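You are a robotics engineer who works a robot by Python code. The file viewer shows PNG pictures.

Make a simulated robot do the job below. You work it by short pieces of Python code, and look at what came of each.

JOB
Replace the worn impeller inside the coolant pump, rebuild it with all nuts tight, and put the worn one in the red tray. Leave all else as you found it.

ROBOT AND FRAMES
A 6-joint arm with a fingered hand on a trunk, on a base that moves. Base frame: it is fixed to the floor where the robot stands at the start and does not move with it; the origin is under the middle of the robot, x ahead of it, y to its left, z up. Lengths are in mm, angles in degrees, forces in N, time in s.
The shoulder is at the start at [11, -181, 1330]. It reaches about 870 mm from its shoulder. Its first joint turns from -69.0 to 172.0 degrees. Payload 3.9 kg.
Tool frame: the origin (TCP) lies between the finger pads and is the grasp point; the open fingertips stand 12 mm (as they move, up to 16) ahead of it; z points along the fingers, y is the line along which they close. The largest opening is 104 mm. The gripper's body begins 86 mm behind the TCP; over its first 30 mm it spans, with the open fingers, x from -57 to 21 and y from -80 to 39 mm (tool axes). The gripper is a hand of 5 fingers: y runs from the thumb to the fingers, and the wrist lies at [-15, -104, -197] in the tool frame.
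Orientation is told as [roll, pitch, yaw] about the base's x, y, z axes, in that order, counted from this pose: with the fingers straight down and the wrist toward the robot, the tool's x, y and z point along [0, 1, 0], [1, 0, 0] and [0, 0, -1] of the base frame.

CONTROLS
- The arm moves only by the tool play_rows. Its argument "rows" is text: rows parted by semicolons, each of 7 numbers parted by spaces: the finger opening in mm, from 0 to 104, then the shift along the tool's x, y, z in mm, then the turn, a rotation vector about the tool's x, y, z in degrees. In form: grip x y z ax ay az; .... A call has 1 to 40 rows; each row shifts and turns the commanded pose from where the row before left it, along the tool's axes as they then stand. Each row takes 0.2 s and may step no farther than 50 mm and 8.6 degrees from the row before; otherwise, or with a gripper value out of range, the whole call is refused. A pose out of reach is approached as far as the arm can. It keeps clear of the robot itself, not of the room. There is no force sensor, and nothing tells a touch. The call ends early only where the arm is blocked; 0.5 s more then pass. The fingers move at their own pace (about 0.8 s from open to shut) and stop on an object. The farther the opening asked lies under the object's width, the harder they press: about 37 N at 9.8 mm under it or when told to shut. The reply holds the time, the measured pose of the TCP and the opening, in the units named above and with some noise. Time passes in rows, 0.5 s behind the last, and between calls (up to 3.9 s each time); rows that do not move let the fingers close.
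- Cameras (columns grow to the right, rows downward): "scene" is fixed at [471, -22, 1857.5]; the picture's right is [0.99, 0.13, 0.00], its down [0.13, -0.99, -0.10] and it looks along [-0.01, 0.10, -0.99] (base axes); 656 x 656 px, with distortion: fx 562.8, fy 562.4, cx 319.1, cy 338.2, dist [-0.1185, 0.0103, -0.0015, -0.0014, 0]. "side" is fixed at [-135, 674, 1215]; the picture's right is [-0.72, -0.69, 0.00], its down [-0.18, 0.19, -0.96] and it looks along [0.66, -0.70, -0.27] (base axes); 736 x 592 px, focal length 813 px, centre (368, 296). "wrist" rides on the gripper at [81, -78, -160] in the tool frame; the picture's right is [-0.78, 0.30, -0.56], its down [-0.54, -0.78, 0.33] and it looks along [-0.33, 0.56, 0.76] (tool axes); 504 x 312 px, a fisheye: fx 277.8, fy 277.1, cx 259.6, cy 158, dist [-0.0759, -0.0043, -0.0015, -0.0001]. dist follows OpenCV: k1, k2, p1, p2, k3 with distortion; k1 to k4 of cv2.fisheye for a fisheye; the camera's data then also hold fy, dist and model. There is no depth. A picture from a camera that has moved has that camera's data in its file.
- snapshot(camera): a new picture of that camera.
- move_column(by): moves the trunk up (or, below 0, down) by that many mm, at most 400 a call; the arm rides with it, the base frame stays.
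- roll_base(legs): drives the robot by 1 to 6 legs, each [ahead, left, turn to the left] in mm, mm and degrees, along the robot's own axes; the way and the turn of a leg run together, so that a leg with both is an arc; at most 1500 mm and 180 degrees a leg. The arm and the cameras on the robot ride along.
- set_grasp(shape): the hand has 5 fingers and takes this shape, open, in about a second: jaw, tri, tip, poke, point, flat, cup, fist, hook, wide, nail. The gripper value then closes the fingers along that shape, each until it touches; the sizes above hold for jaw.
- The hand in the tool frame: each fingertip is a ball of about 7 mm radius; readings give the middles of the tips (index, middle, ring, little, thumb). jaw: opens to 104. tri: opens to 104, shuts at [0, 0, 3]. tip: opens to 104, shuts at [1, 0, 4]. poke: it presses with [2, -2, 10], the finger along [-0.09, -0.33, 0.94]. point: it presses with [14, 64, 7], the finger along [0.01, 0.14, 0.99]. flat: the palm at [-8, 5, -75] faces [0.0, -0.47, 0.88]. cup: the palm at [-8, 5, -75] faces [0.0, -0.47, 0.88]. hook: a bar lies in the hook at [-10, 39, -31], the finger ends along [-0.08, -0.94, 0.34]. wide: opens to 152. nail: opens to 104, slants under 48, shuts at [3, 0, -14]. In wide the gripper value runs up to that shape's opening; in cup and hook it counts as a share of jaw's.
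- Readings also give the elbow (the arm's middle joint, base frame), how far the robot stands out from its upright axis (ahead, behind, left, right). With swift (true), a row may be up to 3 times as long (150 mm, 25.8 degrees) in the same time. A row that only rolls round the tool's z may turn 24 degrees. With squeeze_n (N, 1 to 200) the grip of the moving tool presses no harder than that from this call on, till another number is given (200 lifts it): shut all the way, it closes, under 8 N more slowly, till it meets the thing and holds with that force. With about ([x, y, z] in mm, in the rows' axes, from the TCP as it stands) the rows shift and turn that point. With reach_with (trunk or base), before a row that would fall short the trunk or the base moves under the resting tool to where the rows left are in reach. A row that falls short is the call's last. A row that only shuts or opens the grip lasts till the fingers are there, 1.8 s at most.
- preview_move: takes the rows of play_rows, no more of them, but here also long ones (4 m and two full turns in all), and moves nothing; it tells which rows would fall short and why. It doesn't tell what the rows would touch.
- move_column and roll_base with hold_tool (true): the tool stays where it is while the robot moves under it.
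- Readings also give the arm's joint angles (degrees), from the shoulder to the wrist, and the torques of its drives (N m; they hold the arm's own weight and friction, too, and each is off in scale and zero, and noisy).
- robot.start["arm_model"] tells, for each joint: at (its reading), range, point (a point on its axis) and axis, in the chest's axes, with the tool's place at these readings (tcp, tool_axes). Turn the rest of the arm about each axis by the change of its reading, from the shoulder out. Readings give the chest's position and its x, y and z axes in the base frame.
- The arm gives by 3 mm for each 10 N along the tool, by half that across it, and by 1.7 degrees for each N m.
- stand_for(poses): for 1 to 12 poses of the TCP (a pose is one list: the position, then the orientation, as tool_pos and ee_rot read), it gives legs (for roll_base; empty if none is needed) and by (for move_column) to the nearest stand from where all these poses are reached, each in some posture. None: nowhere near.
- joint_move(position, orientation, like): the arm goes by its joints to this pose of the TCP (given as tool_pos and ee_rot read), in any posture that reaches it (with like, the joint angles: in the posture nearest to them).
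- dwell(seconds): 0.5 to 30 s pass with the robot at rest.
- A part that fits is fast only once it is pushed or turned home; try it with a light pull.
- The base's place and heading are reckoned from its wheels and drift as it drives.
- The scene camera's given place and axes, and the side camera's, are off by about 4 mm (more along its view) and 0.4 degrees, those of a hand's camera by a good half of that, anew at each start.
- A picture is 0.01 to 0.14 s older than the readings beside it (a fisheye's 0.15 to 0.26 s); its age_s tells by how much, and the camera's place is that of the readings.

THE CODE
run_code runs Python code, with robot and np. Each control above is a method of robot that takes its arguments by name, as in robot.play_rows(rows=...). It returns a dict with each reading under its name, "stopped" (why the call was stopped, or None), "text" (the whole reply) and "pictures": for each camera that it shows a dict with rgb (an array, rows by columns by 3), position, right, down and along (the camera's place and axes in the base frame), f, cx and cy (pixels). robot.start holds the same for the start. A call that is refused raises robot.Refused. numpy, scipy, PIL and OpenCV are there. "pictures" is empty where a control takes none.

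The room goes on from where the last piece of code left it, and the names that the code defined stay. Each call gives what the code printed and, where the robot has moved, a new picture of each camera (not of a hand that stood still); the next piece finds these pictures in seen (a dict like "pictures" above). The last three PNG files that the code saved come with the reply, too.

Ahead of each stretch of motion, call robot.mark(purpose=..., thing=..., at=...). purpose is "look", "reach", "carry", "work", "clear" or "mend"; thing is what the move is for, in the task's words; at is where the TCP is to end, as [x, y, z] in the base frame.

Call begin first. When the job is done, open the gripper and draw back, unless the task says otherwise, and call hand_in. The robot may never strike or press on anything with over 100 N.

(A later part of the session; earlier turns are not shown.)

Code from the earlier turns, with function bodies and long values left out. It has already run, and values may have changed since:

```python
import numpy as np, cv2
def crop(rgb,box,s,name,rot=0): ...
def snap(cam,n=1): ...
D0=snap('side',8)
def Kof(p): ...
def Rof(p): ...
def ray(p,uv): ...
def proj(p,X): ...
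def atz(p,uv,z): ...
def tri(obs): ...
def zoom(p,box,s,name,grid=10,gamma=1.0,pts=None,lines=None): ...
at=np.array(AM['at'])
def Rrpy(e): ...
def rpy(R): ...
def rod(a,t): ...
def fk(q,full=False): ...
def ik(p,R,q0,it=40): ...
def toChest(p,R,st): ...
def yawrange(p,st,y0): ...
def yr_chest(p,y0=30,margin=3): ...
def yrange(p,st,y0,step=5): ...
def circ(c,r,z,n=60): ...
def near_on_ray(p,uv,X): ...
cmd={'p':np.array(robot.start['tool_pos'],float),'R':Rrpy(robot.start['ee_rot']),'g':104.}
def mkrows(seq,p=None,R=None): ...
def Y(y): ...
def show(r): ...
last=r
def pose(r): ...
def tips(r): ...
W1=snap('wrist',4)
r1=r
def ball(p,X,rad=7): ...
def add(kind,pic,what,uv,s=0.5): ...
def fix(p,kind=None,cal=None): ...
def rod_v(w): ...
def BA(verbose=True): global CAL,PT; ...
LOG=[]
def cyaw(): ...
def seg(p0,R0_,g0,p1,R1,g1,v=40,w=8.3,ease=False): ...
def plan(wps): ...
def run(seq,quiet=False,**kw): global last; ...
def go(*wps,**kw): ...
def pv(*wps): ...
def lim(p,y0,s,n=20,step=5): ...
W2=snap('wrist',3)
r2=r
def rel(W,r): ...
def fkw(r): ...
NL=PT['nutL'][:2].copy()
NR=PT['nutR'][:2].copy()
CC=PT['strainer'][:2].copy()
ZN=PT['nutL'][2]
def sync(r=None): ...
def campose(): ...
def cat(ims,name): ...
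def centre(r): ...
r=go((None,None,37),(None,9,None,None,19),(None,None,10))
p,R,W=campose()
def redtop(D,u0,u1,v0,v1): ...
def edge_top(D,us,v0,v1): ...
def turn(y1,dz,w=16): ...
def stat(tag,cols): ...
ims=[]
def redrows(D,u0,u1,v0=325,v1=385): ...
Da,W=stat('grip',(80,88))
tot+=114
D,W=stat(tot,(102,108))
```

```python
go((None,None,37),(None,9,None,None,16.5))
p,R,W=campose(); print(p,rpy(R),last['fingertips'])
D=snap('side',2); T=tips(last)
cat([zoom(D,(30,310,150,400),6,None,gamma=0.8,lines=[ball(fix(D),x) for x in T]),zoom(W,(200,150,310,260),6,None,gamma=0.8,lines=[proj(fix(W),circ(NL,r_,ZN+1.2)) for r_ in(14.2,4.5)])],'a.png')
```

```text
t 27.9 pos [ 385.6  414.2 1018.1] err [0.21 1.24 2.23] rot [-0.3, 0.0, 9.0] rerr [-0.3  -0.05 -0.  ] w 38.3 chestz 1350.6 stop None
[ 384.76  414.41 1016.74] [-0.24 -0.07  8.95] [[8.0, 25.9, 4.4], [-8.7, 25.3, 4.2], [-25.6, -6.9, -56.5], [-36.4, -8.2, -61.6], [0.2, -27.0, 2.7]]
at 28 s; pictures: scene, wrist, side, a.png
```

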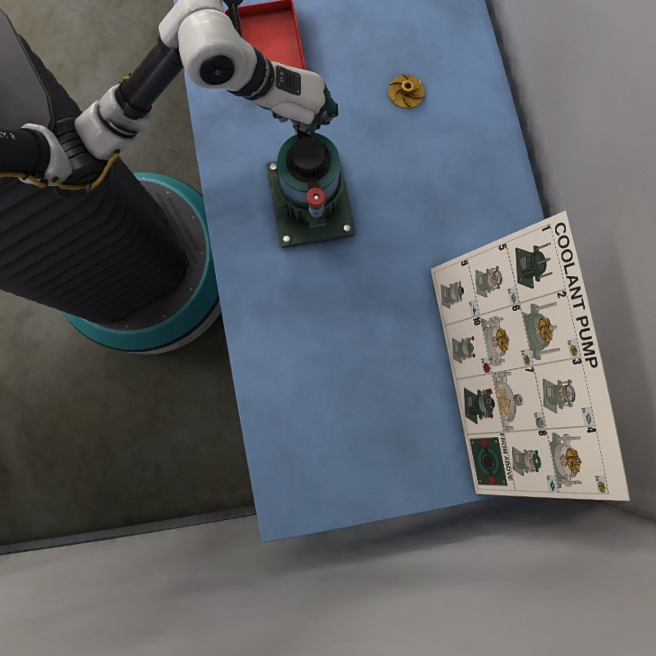

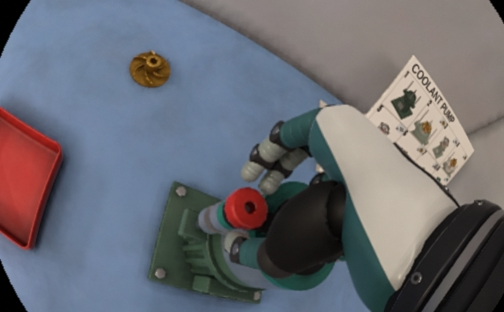

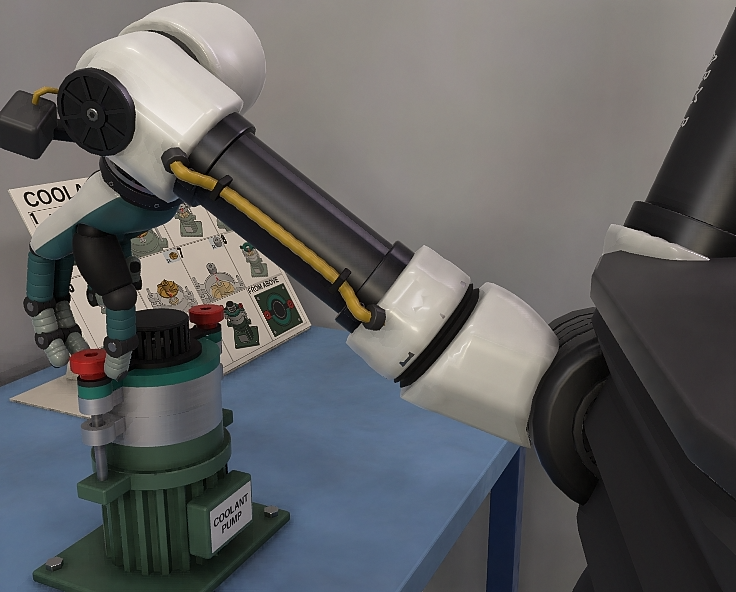

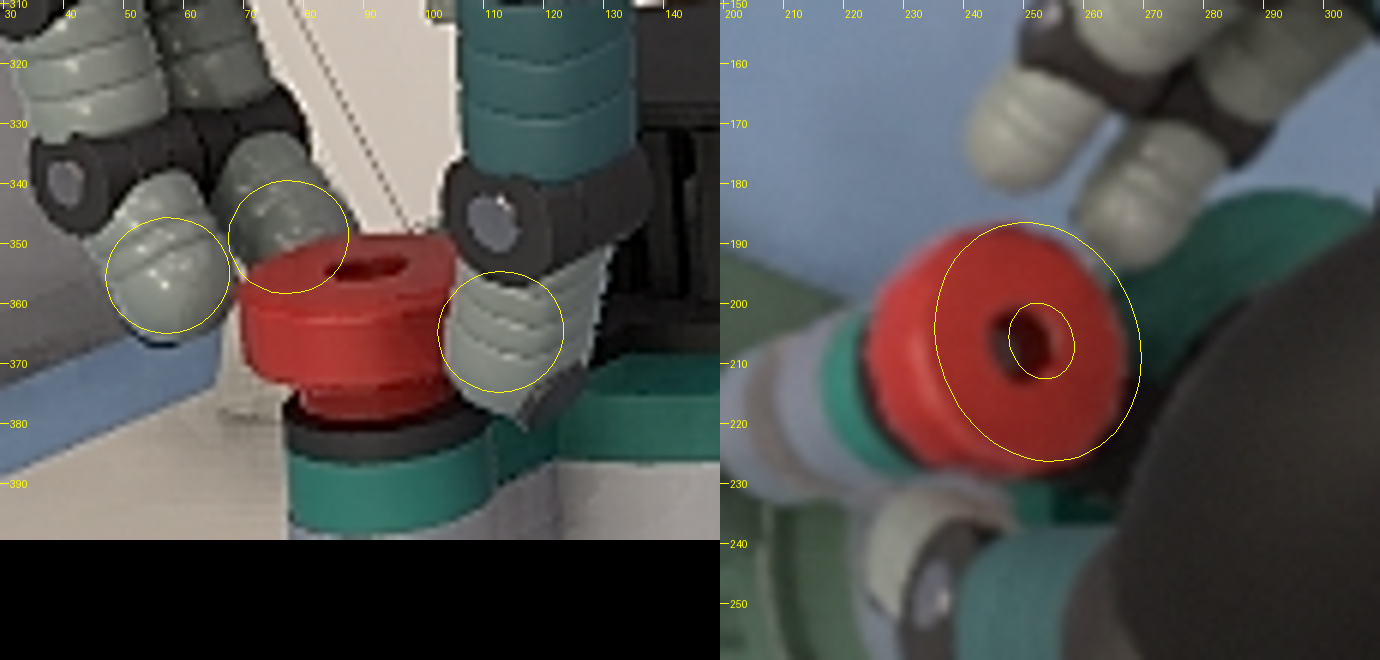

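```python
def toolcam():
    out=[]
    for W_,r_ in ((W1,r1),(W2,r2)): out.append(rel(fix(W_),r_))
    q={k:v for k,v in W1.items() if k!='rgb'}; q['position']=np.mean([o[0] for o in out],0); R=np.mean([o[1] for o in out],0); u,_,vt=np.linalg.svd(R); q['right'],q['down'],q['along']=u@vt
    return q
TC=toolcam(); print(TC['position'])
def wt(uv,z): return atz(TC,uv,z)
print('now',wt((249.8,207),-0.6),'first grip',wt((250.8,205),-2.3),'bad',wt((245.5,205),-0.3))
print(proj(TC,[[0,0.5,z] for z in(-3,-2,-1,0,1)]))
print(proj(TC,last['fingertips']))
```

```text
[  77.32  -77.17 -159.12]
now [ 0.25 -0.36 -0.6 ] first grip [ 0.88  0.53 -2.3 ] bad [ 3.71 -0.58 -0.3 ]
[[252.35 205.45]
 [251.56 205.73]
 [250.78 206.  ]
 [250.01 206.27]
 [249.24 206.54]]
[[249.01 172.83]
 [266.22 184.71]
 [333.85 217.65]
 [351.16 225.39]
 [234.87 241.71]]
at 28 s; pictures: none, as the robot has not moved
```

```python
def back(y0,dz,g=37):
    s=np.sign(y0-cyaw())
    return [(None,None,g),(cmd['p']+[0,0,dz],cyaw()+8*s,None),(None,y0,None,None,18),(None,None,None),(None,None,10)]
ims=[]
for i in range(3):
    go(*(back(9,-2.1) if i else [(None,None,10)]),quiet=True)
    go(*turn(123,2.0 if i==0 else 2.5),quiet=True); tot+=114
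    D,W=stat(tot,(102,108)); ims.append(zoom(D,(60,335,125,400),7,None,gamma=0.8))
    exp=350.64-0.56*tot/114; print('expected',exp)
    if redrows(D,102,108)<exp-1.0 or last['width']<19.5: break
cat(ims,'a.png')
```

```text
455 cmdz 1017.87 z 1016.3 camz 1015.8 tipz 1013.0 xy [385.72 413.03] w 18.3 red 348.76 tau [2.64, 0.32, 6.95, 0.75, 1.34, -0.07]
expected 348.40491228070175
at 31 s; pictures: scene, wrist, side, a.png
```

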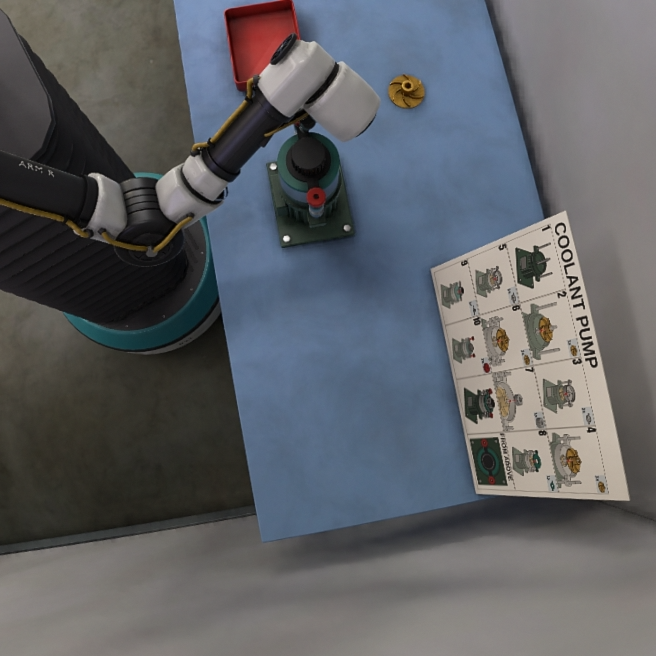

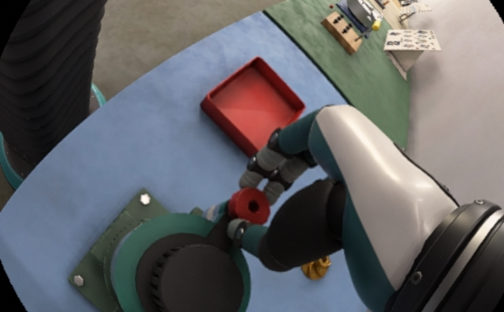

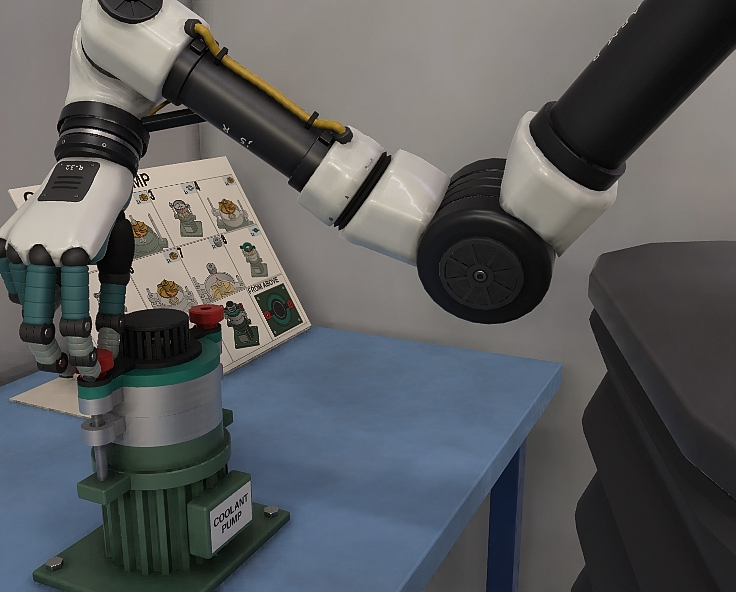

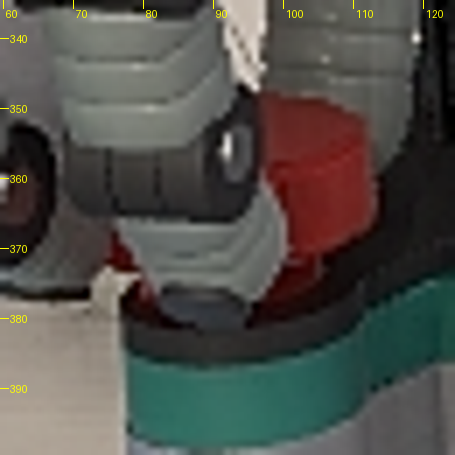

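```python
for c,l in LOG[1:]:
    F=np.array(l['fingertips'])[[0,1,4]]; print(l['time'],l['width'],round(l['ee_rot'][2]),F.ravel(),centre(l)[0],round(centre(l)[1],1))
zoom(W,(200,150,310,260),6,'a.png',gamma=0.8)
```

```text
9.9 42.7 9 [  9.5  28.2   3.9  -8.5  28.3   4.1   0.3 -28.3   3.1] [0.35 0.69] 29.0
11.0 22.4 9 [  7.8  18.8   2.6  -9.2  17.1   2.6  -0.1 -18.7   1.4] [1.03 0.64] 19.4
13.1 21.9 122 [  8.8  18.1   2.6 -10.5  17.2   1.8  -1.3 -18.2   1.9] [-0.07  1.01] 19.3
16.7 21.4 9 [  8.8  18.1   2.6 -11.   16.    3.5   0.1 -17.4   1.8] [0.57 1.3 ] 18.7
18.7 20.9 123 [  7.6  18.3   3.1 -10.   17.4   3.3   0.1 -17.4   1.8] [-0.36  1.33] 18.7
22.5 16.6 9 [ 10.8  15.6   5.  -11.3  14.9   2.7  -4.8 -16.4   1.7] [0.2  0.96] 18.1
24.6 17.0 123 [  9.2  17.3   3.8  -9.3  13.3   2.1  -1.6 -19.5   2.9] [ 3.48 -1.  ] 19.2
27.9 38.3 9 [  8.   25.9   4.4  -8.7  25.3   4.2   0.2 -27.    2.7] [ 0.57 -0.03] 27.0
29.1 19.0 9 [ 11.4  16.3   2.9 -11.8  16.9   2.7  -0.3 -17.    1.7] [-0.58  1.8 ] 18.8
31.2 18.3 123 [  6.9  17.8   2.7 -11.8  16.    4.    1.6 -18.2   3.1] [-0.88  0.55] 18.9
at 31 s; pictures: a.png
```

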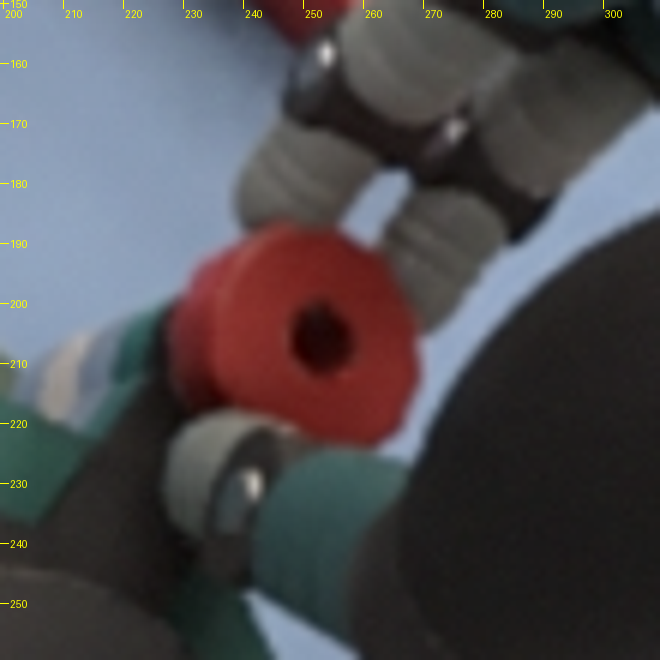

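```python
ims=[]
for i in range(4):
    go(*back(9,-2.1),quiet=True)
    go(*turn(123,2.5),quiet=True); tot+=114
    D,W=stat(tot,(102,108)); ims.append(zoom(D,(60,335,125,400),6,None,gamma=0.8))
    exp=350.75-0.53*tot/114; print('expected',exp,centre(last)[:2])
    if abs(redrows(D,102,108)-exp)>1.0 or last['width']<15: break
cat(ims,'a.png')
```

```text
569 cmdz 1018.27 z 1018.2 camz 1017.4 tipz 1014.6 xy [384.96 413.81] w 17.7 red 348.11 tau [4.45, 0.44, 7.24, 0.31, 0.61, 0.06]
expected 348.104649122807 (array([0.16, 0.  ]), np.float64(18.72696979277809))
683 cmdz 1018.67 z 1017.7 camz 1017.6 tipz 1014.2 xy [384.7 413.5] w 18.2 red 347.67 tau [4.75, 0.18, 7.19, 0.88, -0.18, 0.28]
expected 347.57464912280705 (array([ 2.12, -0.31]), np.float64(18.89401667750048))
797 cmdz 1019.07 z 1017.4 camz 1016.8 tipz 1014.6 xy [385.36 413.69] w 17.8 red 347.05 tau [2.61, 0.23, 7.3, 1.09, 0.86, 0.1]
expected 347.044649122807 (array([0.58, 0.84]), np.float64(18.876667703496963))
911 cmdz 1019.47 z 1017.2 camz 1018.1 tipz 1013.8 xy [385.37 414.17] w 18.7 red 346.54 tau [3.51, 0.21, 7.96, 1.06, 1.01, 0.16]
expected 346.51464912280704 (array([1.33, 0.21]), np.float64(18.929333285038826))
at 56 s; pictures: scene, wrist, side, a.png
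```

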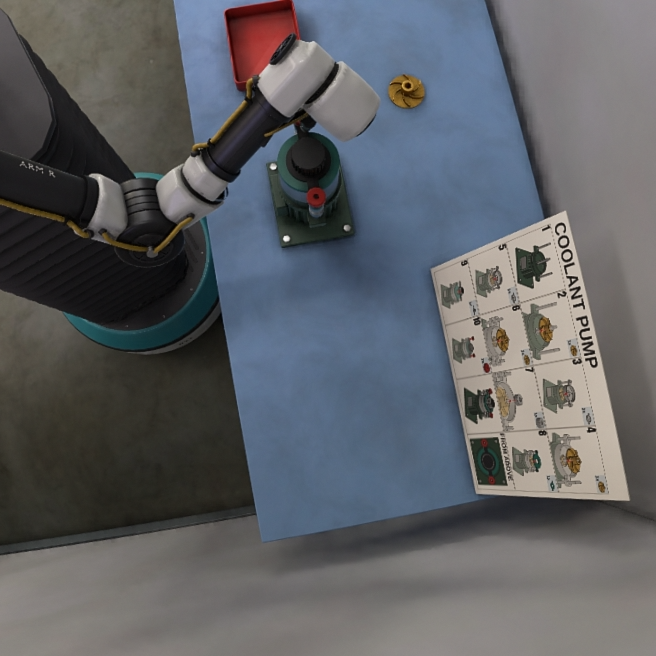

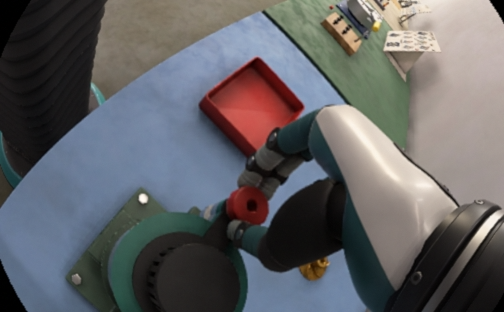

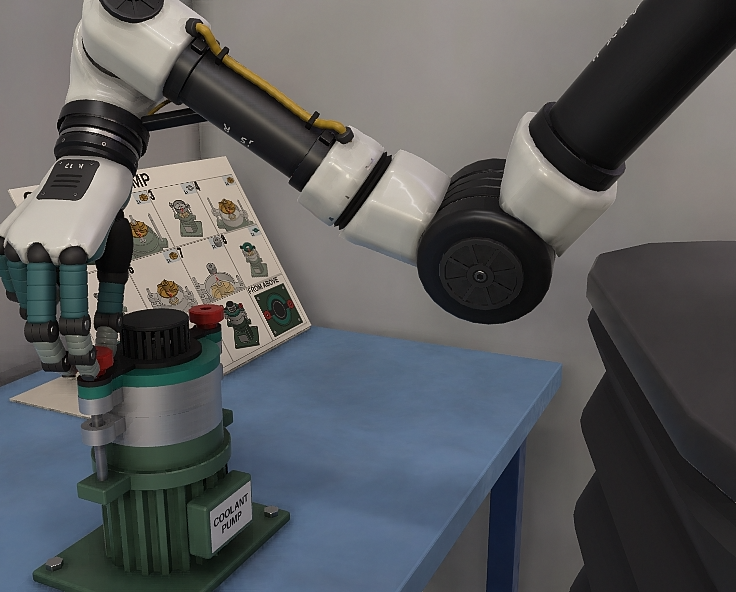

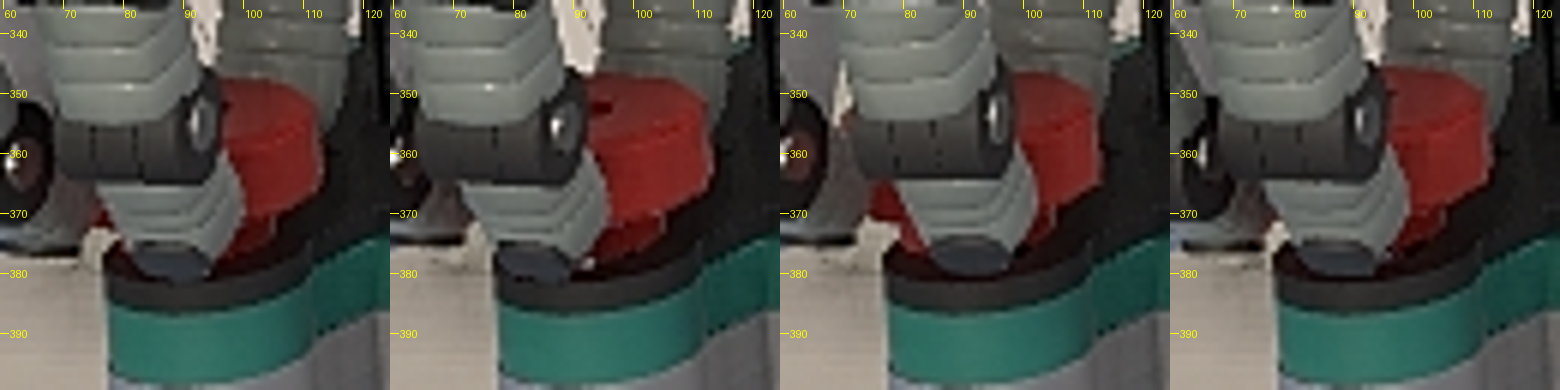

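```python
ims=[]
for i in range(6):
    go(*back(9,-2.1),*[]  ,quiet=True) if False else None
    z=cmd['p'].copy()
    go((None,None,37),(z+[0,0,-2.1],115,None),(None,9,None,None,18),(None,None,None),(None,None,10),(z+[0,0,0.4],17,None),(None,123,None,None,18),quiet=True); tot+=114
    D,W=stat(tot,(102,108)); ims.append(zoom(D,(60,335,125,400),4,None,gamma=0.8))
    exp=350.75-0.53*tot/114; print('expected',exp,centre(last)[:2])
    if abs(redrows(D,102,108)-exp)>0.8 or last['width']<14: break
cat(ims,'a.png')
```

```text
1025 cmdz 1019.87 z 1018.0 camz 1018.7 tipz 1014.4 xy [384.16 414.43] w 18.1 red 346.36 tau [4.14, 0.28, 6.44, 0.46, 1.32, -0.05]
expected 345.984649122807 (array([-0.87,  0.69]), np.float64(18.733525904225218))
1139 cmdz 1020.27 z 1019.9 camz 1019.4 tipz 1016.8 xy [386.38 414.11] w 17.2 red 345.63 tau [4.78, 0.33, 7.85, 0.89, 0.72, 0.16]
expected 345.45464912280704 (array([-0.6 ,  0.93]), np.float64(18.97908877843393))
1253 cmdz 1020.67 z 1019.6 camz 1020.2 tipz 1016.1 xy [385.18 412.96] w 18.0 red 345.44 tau [5.52, 0.31, 6.69, -0.05, 0.87, -0.06]
expected 344.924649122807 (array([-0.35, -0.15]), np.float64(18.850214860708462))
1367 cmdz 1021.07 z 1019.4 camz 1019.1 tipz 1016.5 xy [387.05 413.31] w 19.1 red 344.83 tau [5.32, 0.21, 7.08, -0.08, 0.99, -0.05]
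expected 344.39464912280704 (array([-2.  , -0.69]), np.float64(18.96625086601888))
1481 cmdz 1021.47 z 1022.2 camz 1021.6 tipz 1018.9 xy [388.81 415.73] w 17.2 red 342.41 tau [4.02, 0.03, 6.13, 0.24, 0.85, -0.04]
expected 343.864649122807 (array([-5.  ,  0.13]), np.float64(18.304561539220156))
at 82 s; pictures: scene, wrist, side, a.png
```

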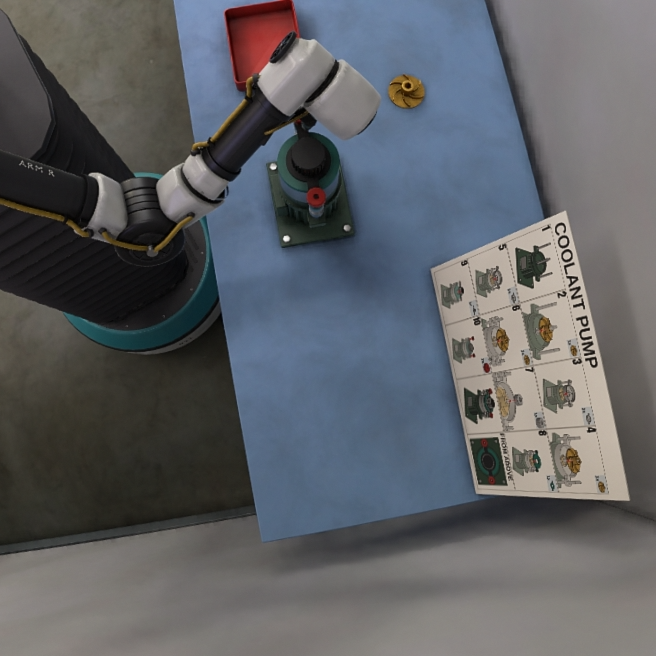

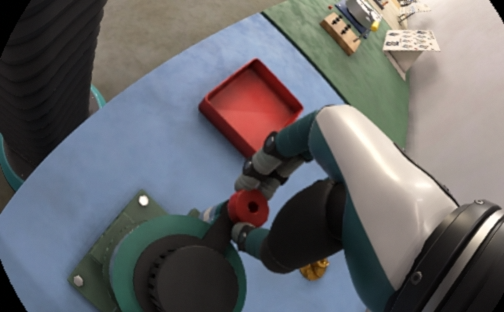

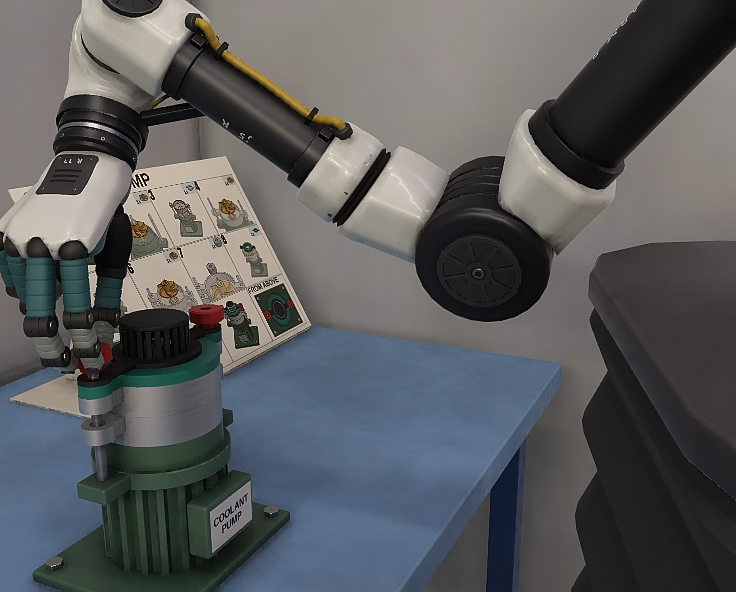

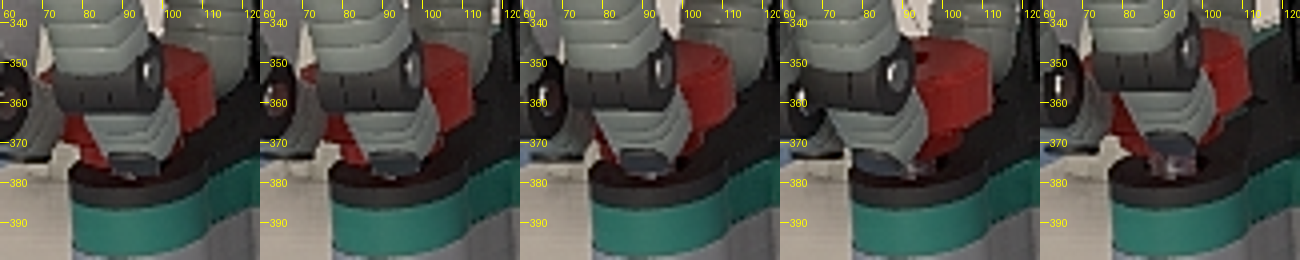

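```python
print(last['fingertips'],last['tool_pos'],last['ee_rot'])
W=snap('wrist',4);D=snap('side',4)
cat([zoom(D,(50,310,140,400),8,None,gamma=0.7),zoom(W,(210,150,300,255),7,None,gamma=0.7,lines=[ball(TC,np.array(x)) for x in np.array(last['fingertips'])[[0,1,4]]])],'a.png')
```

```text
[[8.4, 12.6, 3.8], [-8.5, 18.1, 3.6], [-25.5, -4.9, -66.3], [-37.4, -5.4, -69.7], [-2.5, -18.0, 2.3]] [384.7, 412.9, 1022.2] [0.2, -0.1, 123.0]
at 82 s; pictures: a.png
```

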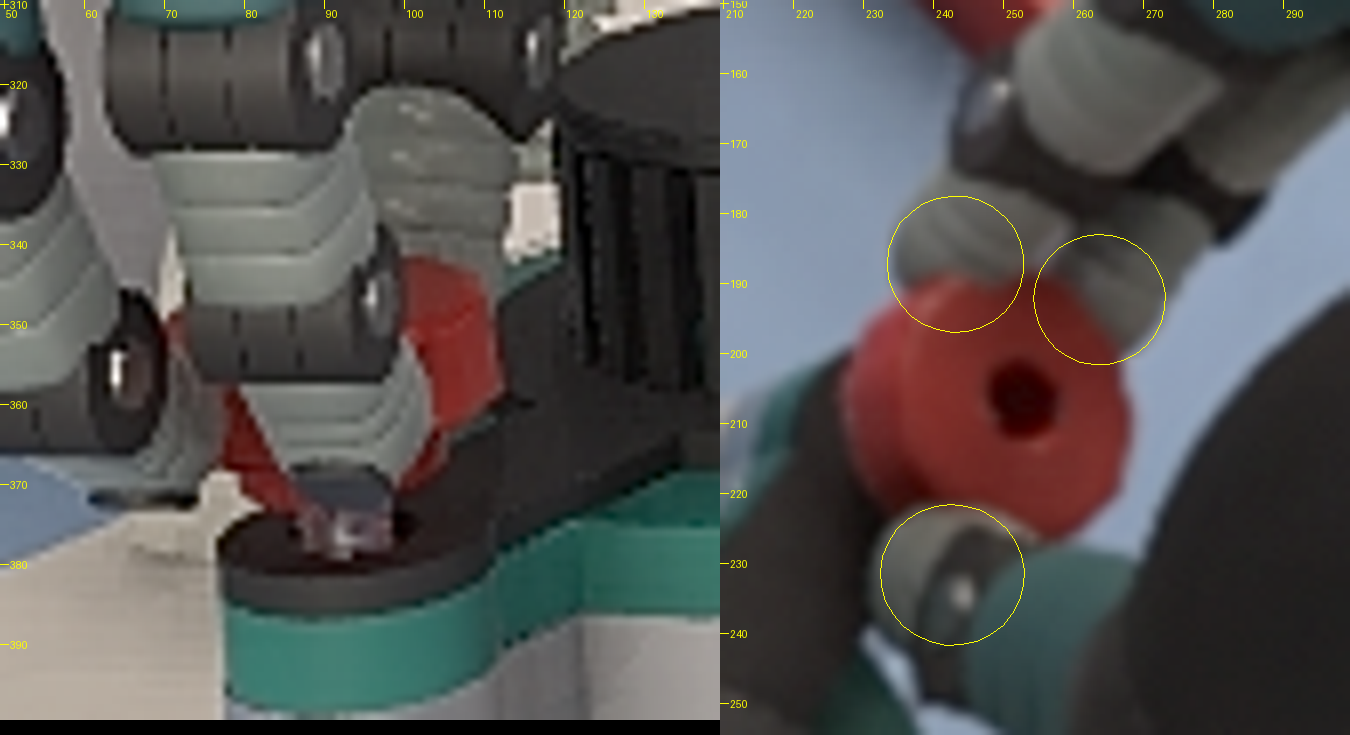

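```python
U=(NR-NL)/np.linalg.norm(NR-NL);V=np.array([-U[1],U[0]]);PH=np.degrees(np.arctan2(V[1],V[0]));print(PH)
def tb(v,u,z): return np.r_[CC+V*v+U*u,z]
ZT=819.5
spot={'nutL':tb(-160,150,0)[:2],'nutR':tb(-160,205,0)[:2]}
robot.mark(purpose='carry',thing='left red nut',at=[*spot['nutL'],835])
p0=cmd['p'].copy()
r=go((p0+[0,0,12],None,None,6),quiet=True)
W=snap('wrist',2);D=snap('side',2);print(last['fingertips'],last['tool_pos'])
cat([zoom(D,(50,300,140,400),7,None,gamma=0.7),zoom(W,(210,150,300,255),7,None,gamma=0.7)],'a.png')
pv((p0+[0,0,32],115,None),(tb(-110,40,1045),80),([*spot['nutL'],950],55),([*spot['nutL'],850],45),([*spot['nutL'],838],45))
```

```text
18.57504453369433
[[8.3, 14.9, 4.3], [-7.8, 18.1, 4.1], [-25.5, -4.9, -66.3], [-37.4, -5.4, -69.7], [0.7, -18.4, 1.4]] [384.9, 413.2, 1033.9]
14 would fall short: row 5, 6, 7, 8, 9, 10 (row 5: the arm can't take that pose from this posture; short by 15.0 mm and 3.0 degrees; another posture of the arm reaches the last pose; with reach_with the robot looks for a place from which the rows are in reach)
at 84 s; pictures: scene, wrist, side, a.png
```

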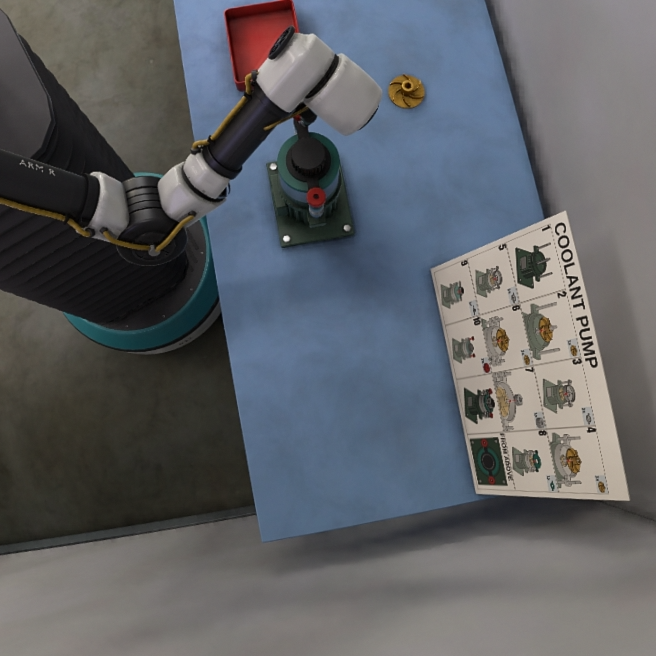

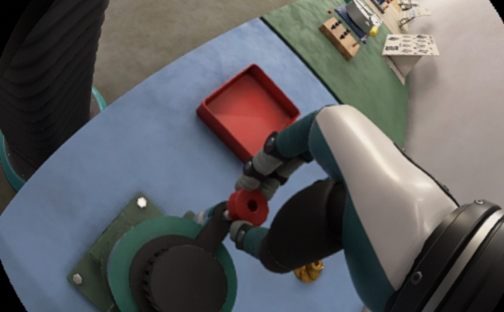

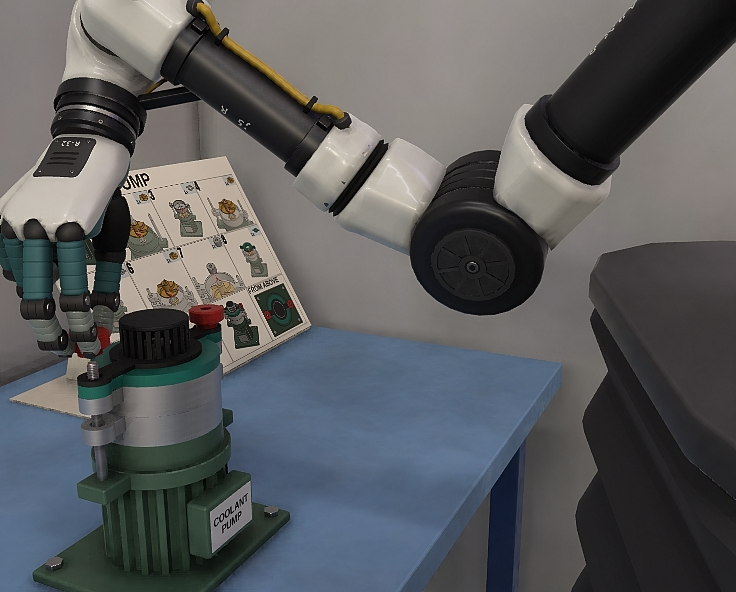

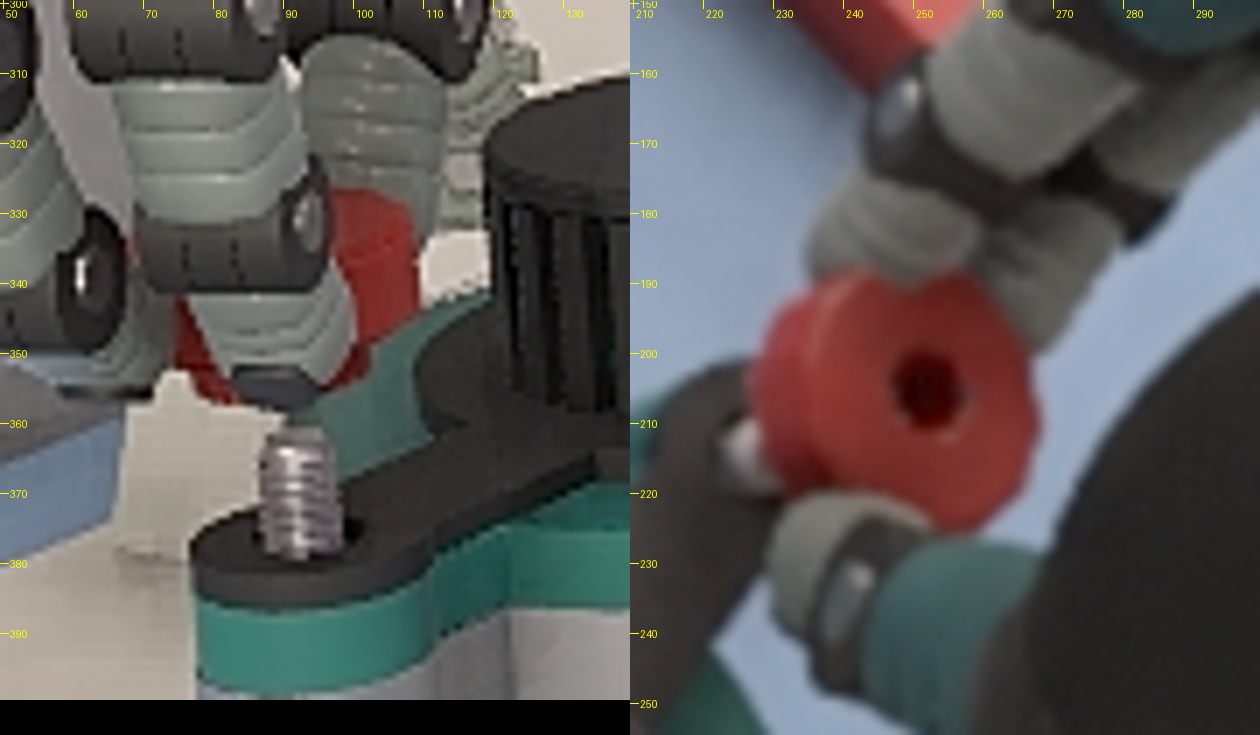

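```python
def smooth(wps,v=42,w=8.2,blend=30):
    """flowing path through (pos,yaw,grip) points with rounded corners"""
    P=[np.r_[cmd['p'],cyaw(),cmd['g']]]
    for a in wps:
        a=list(a)+[None]*(3-len(a)); l=P[-1]
        P.append(np.r_[l[:3] if a[0] is None else a[0],l[3] if a[1] is None else a[1],l[4] if a[2] is None else a[2]])
    pts=[P[0]]
    for i in range(1,len(P)-1):
        a,b,c=P[i-1:i+2]; la=np.linalg.norm((b-a)[:3])+1e-6;lc=np.linalg.norm((c-b)[:3])+1e-6
        s=b+(a-b)*min(.5,blend/la);e=b+(c-b)*min(.5,blend/lc)
        for t in np.linspace(0,1,9): pts.append((1-t)**2*s+2*t*(1-t)*b+t*t*e)
    pts.append(P[-1]);pts=np.array(pts);d=np.diff(pts,axis=0)
    c=np.r_[0,np.cumsum(np.maximum(np.linalg.norm(d[:,:3],axis=1)/v,np.abs(d[:,3])/w)+1e-9)]
    n=int(np.ceil(c[-1]+1.0)); sp=np.ones(n); 
    if n>=3: sp[0]=sp[-1]=.5
    s=np.cumsum(sp)/sp.sum()*c[-1]
    Q=np.array([np.interp(s,c,pts[:,k]) for k in range(5)]).T
    return [(q[:3],Y(q[3]),q[4]) for q in Q]
def pvs(seq):
    t=robot.preview_move(rows=';'.join(mkrows(seq[:40])))['text'].split('\n')[0]; print(len(seq),t[:260]); return t.startswith('every')
def ext(seq,*wps):
    sv=dict(cmd); cmd['p'],cmd['R'],cmd['g']=seq[-1]; s=seq+plan(wps); cmd.update(sv); return s
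spot={'nutL':tb(-150,160,0)[:2],'nutR':tb(-150,215,0)[:2]}
for y in (40,60,80):
  for vv in (0,30):
    s=smooth([(cmd['p']+[0,0,18],118),(tb(vv,140,1045),y+10),([*spot['nutL'],900],y),([*spot['nutL'],845],y)]); print(y,vv,end=' ');pvs(s)
```

```text
40 0 16 would fall short: row 8, 9, 10, 11, 12, 13, 14 (row 8: the arm can't take that pose from this posture; short by 23.0 mm and 8.0 degrees; another posture of the arm reaches the last pose; with reach_with the robot looks for a place from which the rows are in re
40 30 17 would fall short: row 9, 10, 11, 12, 13, 14, 15 (row 9: the arm can't take that pose from this posture; short by 11.0 mm and 3.0 degrees; another posture of the arm reaches the last pose; with reach_with the robot looks for a place from which the rows are in r
60 0 14 would fall short: row 7, 8, 9, 10, 11, 12 (row 7: the arm can't take that pose from this posture; short by 30.0 mm and 7.0 degrees; another posture of the arm reaches the last pose; with reach_with the robot looks for a place from which the rows are in reach)
60 30 14 would fall short: row 7, 8, 9, 10, 11, 12 (row 7: the arm can't take that pose from this posture; short by 6.0 mm and 1.0 degrees; another posture of the arm reaches the last pose; with reach_with the robot looks for a place from which the rows are in reach)
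80 0 13 would fall short: row 7, 8, 9, 10, 11 (row 7: the arm can't take that pose from this posture; short by 26.0 mm and 2.0 degrees; another posture of the arm reaches the last pose; with reach_with the robot looks for a place from which the rows are in reach)
80 30 13 would fall short: row 8, 9, 10, 11 (row 8: the arm can't take that pose from this posture; short by 36.0 mm and 2.0 degrees; another posture of the arm reaches the last pose; with reach_with the robot looks for a place from which the rows are in reach)
at 84 s; pictures: scene, wrist, side
```

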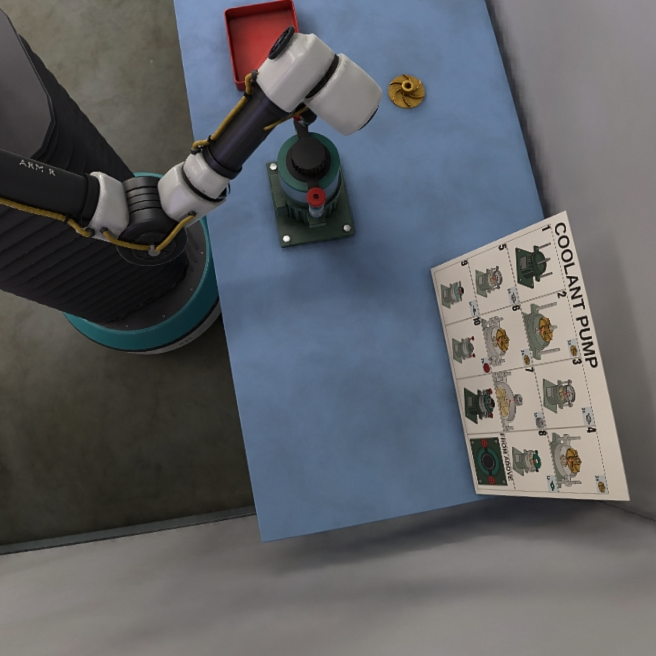

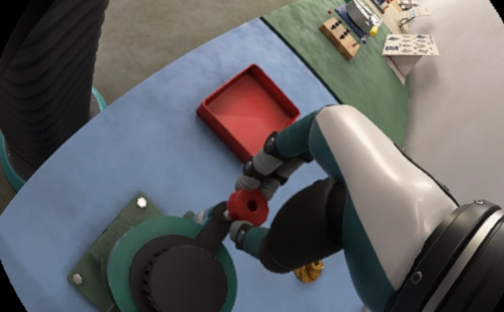

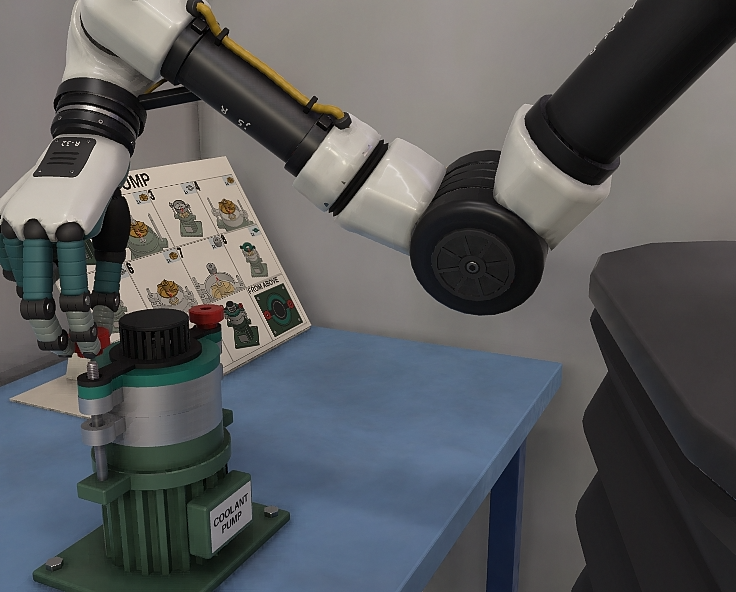

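```python
ST=(-135.4,319.2,38.1,1351.)
def okpose(p,yaw,q0=None,st=None):
    pc,Rc=toChest(p,Y(yaw),st or ST)
    for q in ([q0] if q0 is not None else [])+[at,np.array([20,20,0,100,10,-70,10.])]:
        qq,e=ik(pc,Rc,q,25)
        if e<1: return qq
    return None
us=list(range(50,501,50))
for yaw in (18.6,70):
  print('yaw',yaw,'u=',us)
  for v in (150,100,50,0,-50,-100,-150):
    print('%5d'%v,'  |  '.join(''.join('#' if okpose(tb(v,u,z),yaw) is not None else '.' for u in us) for z in (1050,1000,950,900,835)))
```

```text
yaw 18.6 u= [50, 100, 150, 200, 250, 300, 350, 400, 450, 500]
  150 ########..  |  #######...  |  #######...  |  ######....  |  #####.....
  100 #########.  |  #########.  |  ########..  |  ########..  |  #######...
   50 ###......#  |  ####....#.  |  #########.  |  #########.  |  ########..
    0 ##........  |  ##.......#  |  ###.....##  |  #########.  |  #########.
  -50 #.........  |  #.........  |  ##........  |  ####....##  |  #########.
 -100 ..........  |  #.........  |  ##........  |  ###.......  |  ##########
 -150 ..........  |  ..........  |  #.........  |  ##........  |  #####....#
yaw 70 u= [50, 100, 150, 200, 250, 300, 350, 400, 450, 500]
  150 #####.....  |  ####......  |  ####......  |  ###.......  |  #.........
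  100 ######....  |  ######....  |  #####.....  |  #####.....  |  ###.......
   50 #######...  |  #######...  |  #######...  |  ######....  |  #####.....
    0 #.........  |  ##....##..  |  ########..  |  #######...  |  ######....
  -50 ..........  |  #.......#.  |  ##.....#..  |  ########..  |  #######...
 -100 ..........  |  ..........  |  #.......#.  |  ##.....#..  |  ########..
 -150 ..........  |  ..........  |  ..........  |  #.......#.  |  ########..
at 84 s; pictures: none, as the robot has not moved
```

```python
def okseq(seq):
    q=np.array(last['joint angles'],float); st=(ST[0],ST[1],ST[2],last['chest position'][2])
    for i,(p,R,g) in enumerate(seq):
        q,e=ik(*toChest(p,R,st),q,25)
        if e>1: print('model: row',i+1,'short',round(e,1),q.round()); return False
    return True
spot={'nutL':tb(-100,140,0)[:2],'nutR':tb(-100,195,0)[:2]}
robot.mark(purpose='carry',thing='left red nut',at=[*spot['nutL'],835])
s=smooth([(cmd['p']+[0,0,16],116),(tb(45,135,1048),70),(tb(0,145,950),50),([*spot['nutL'],875],40),([*spot['nutL'],845],40)])
if okseq(s) and pvs(s):
    run(s)
    W=snap('wrist',2);D=snap('side',2);print(last['fingertips'],campose()[0])
    u,v=proj(fix(D),[*spot['nutL'],830]).astype(int)
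    cat([zoom(D,(u-45,v-55,u+45,v+35),7,None,gamma=0.7,lines=[proj(fix(D),circ(last['tool_pos'],9,ZT))]),zoom(W,(210,150,300,255),6,None,gamma=0.7)],'a.png')
```

```text
14 every row is in reach
t 88.2 pos [356.4 184.  845.5] err [-0.5   0.38  0.5 ] rot [0.0, 0.0, 40.0] rerr [0. 0. 0.] w 16.9 chestz 1350.1 stop None
[[8.3, 14.9, 4.3], [-7.3, 16.9, 4.2], [-25.5, -4.9, -66.3], [-37.4, -5.4, -69.7], [0.3, -18.4, 2.7]] [356.77 184.44 846.35]
at 88 s; pictures: scene, wrist, side, a.png
```

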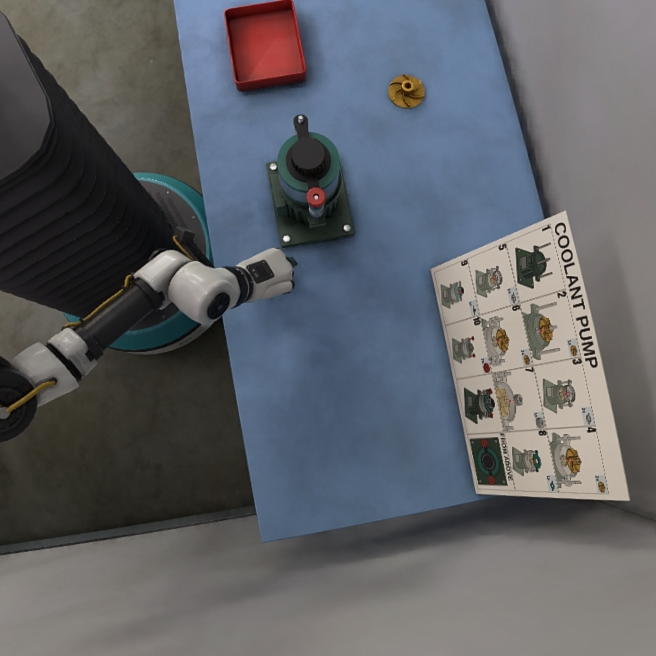

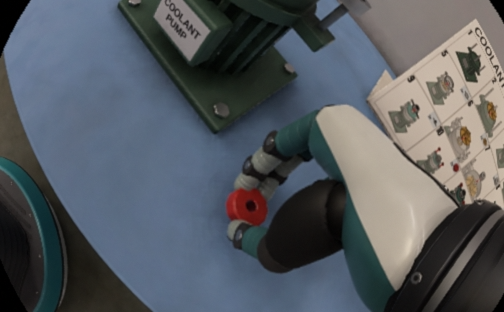

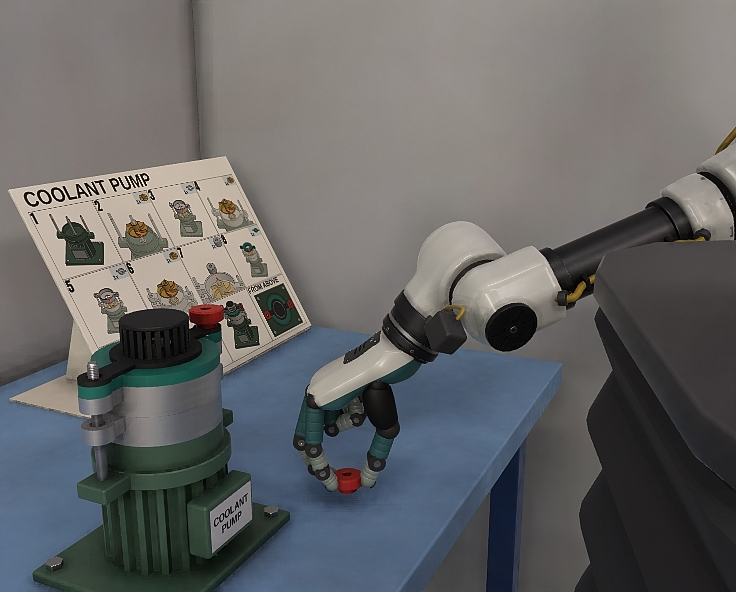

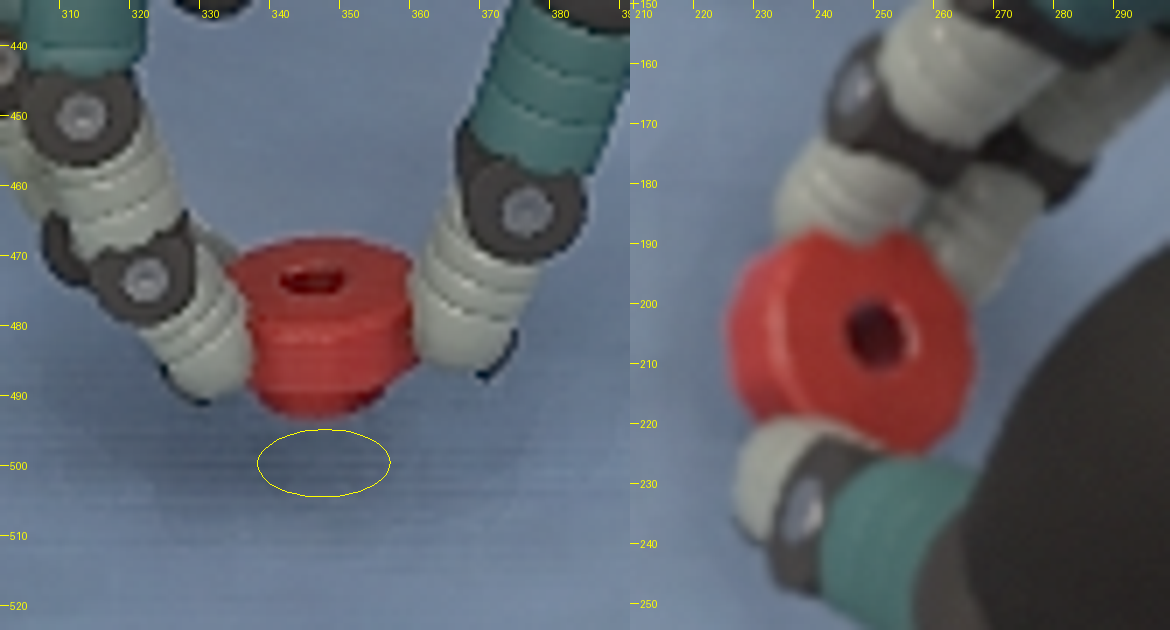

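```python
r=go(([*spot['nutL'],836.5],None,None,9),([*spot['nutL'],833.8],None,None,3)); print(r['fingertips'],r['joint torques'])
place={'nutL':(np.array(r['tool_pos']),40)}
robot.mark(purpose='clear',thing='left red nut',at=[*spot['nutL'],870])
go((None,None,42),(cmd['p']+[0,0,22],None,None,22),quiet=True)
W3=snap('wrist',2)
robot.mark(purpose='reach',thing='right red nut',at=[*NR,1015])
s=smooth([([*spot['nutL'],880],33),(tb(0,150,950),0),(tb(15,135,1045),-25),([*NR,1045],-42),([*NR,1034],-45)])
if okseq(s) and pvs(s):
    r=run(s)
    W=snap('wrist',3);D=snap('side',3);print(last['fingertips'],campose()[0]); T=tips(r)
    cat([zoom(D,(160,260,250,345),7,None,gamma=0.7,lines=[ball(fix(D),x) for x in T]),zoom(W,(200,150,300,265),6,None,gamma=0.7,lines=[proj(fix(W),circ(NR,r_,ZN)) for r_ in(14.2,4.5)])],'a.png')
```

```text
t 89.0 pos [356.1 184.3 834.7] err [-0.8   0.68  0.9 ] rot [0.0, 0.0, 40.0] rerr [0. 0. 0.] w 17.0 chestz 1350.1 stop None
[[8.8, 13.8, 3.8], [-6.7, 18.5, 3.9], [-25.5, -4.9, -66.3], [-37.4, -5.4, -69.7], [0.3, -18.4, 2.7]] [2.15, 8.12, 0.28, 5.06, -0.89, 0.77, 0.01]
12 every row is in reach
t 94.2 pos [ 427.8  284.6 1032.8] err [-1.01  0.84 -1.2 ] rot [-0.1, 0.0, -45.1] rerr [-0.07  0.07 -0.1 ] w 42.2 chestz 1351.4 stop None
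[[8.5, 28.4, 4.0], [-8.7, 27.5, 4.1], [-25.2, -6.7, -54.8], [-35.7, -8.2, -62.2], [-0.4, -29.5, 3.2]] [ 427.73  285.11 1034.39]
at 94 s; pictures: scene, wrist, side, a.png
```

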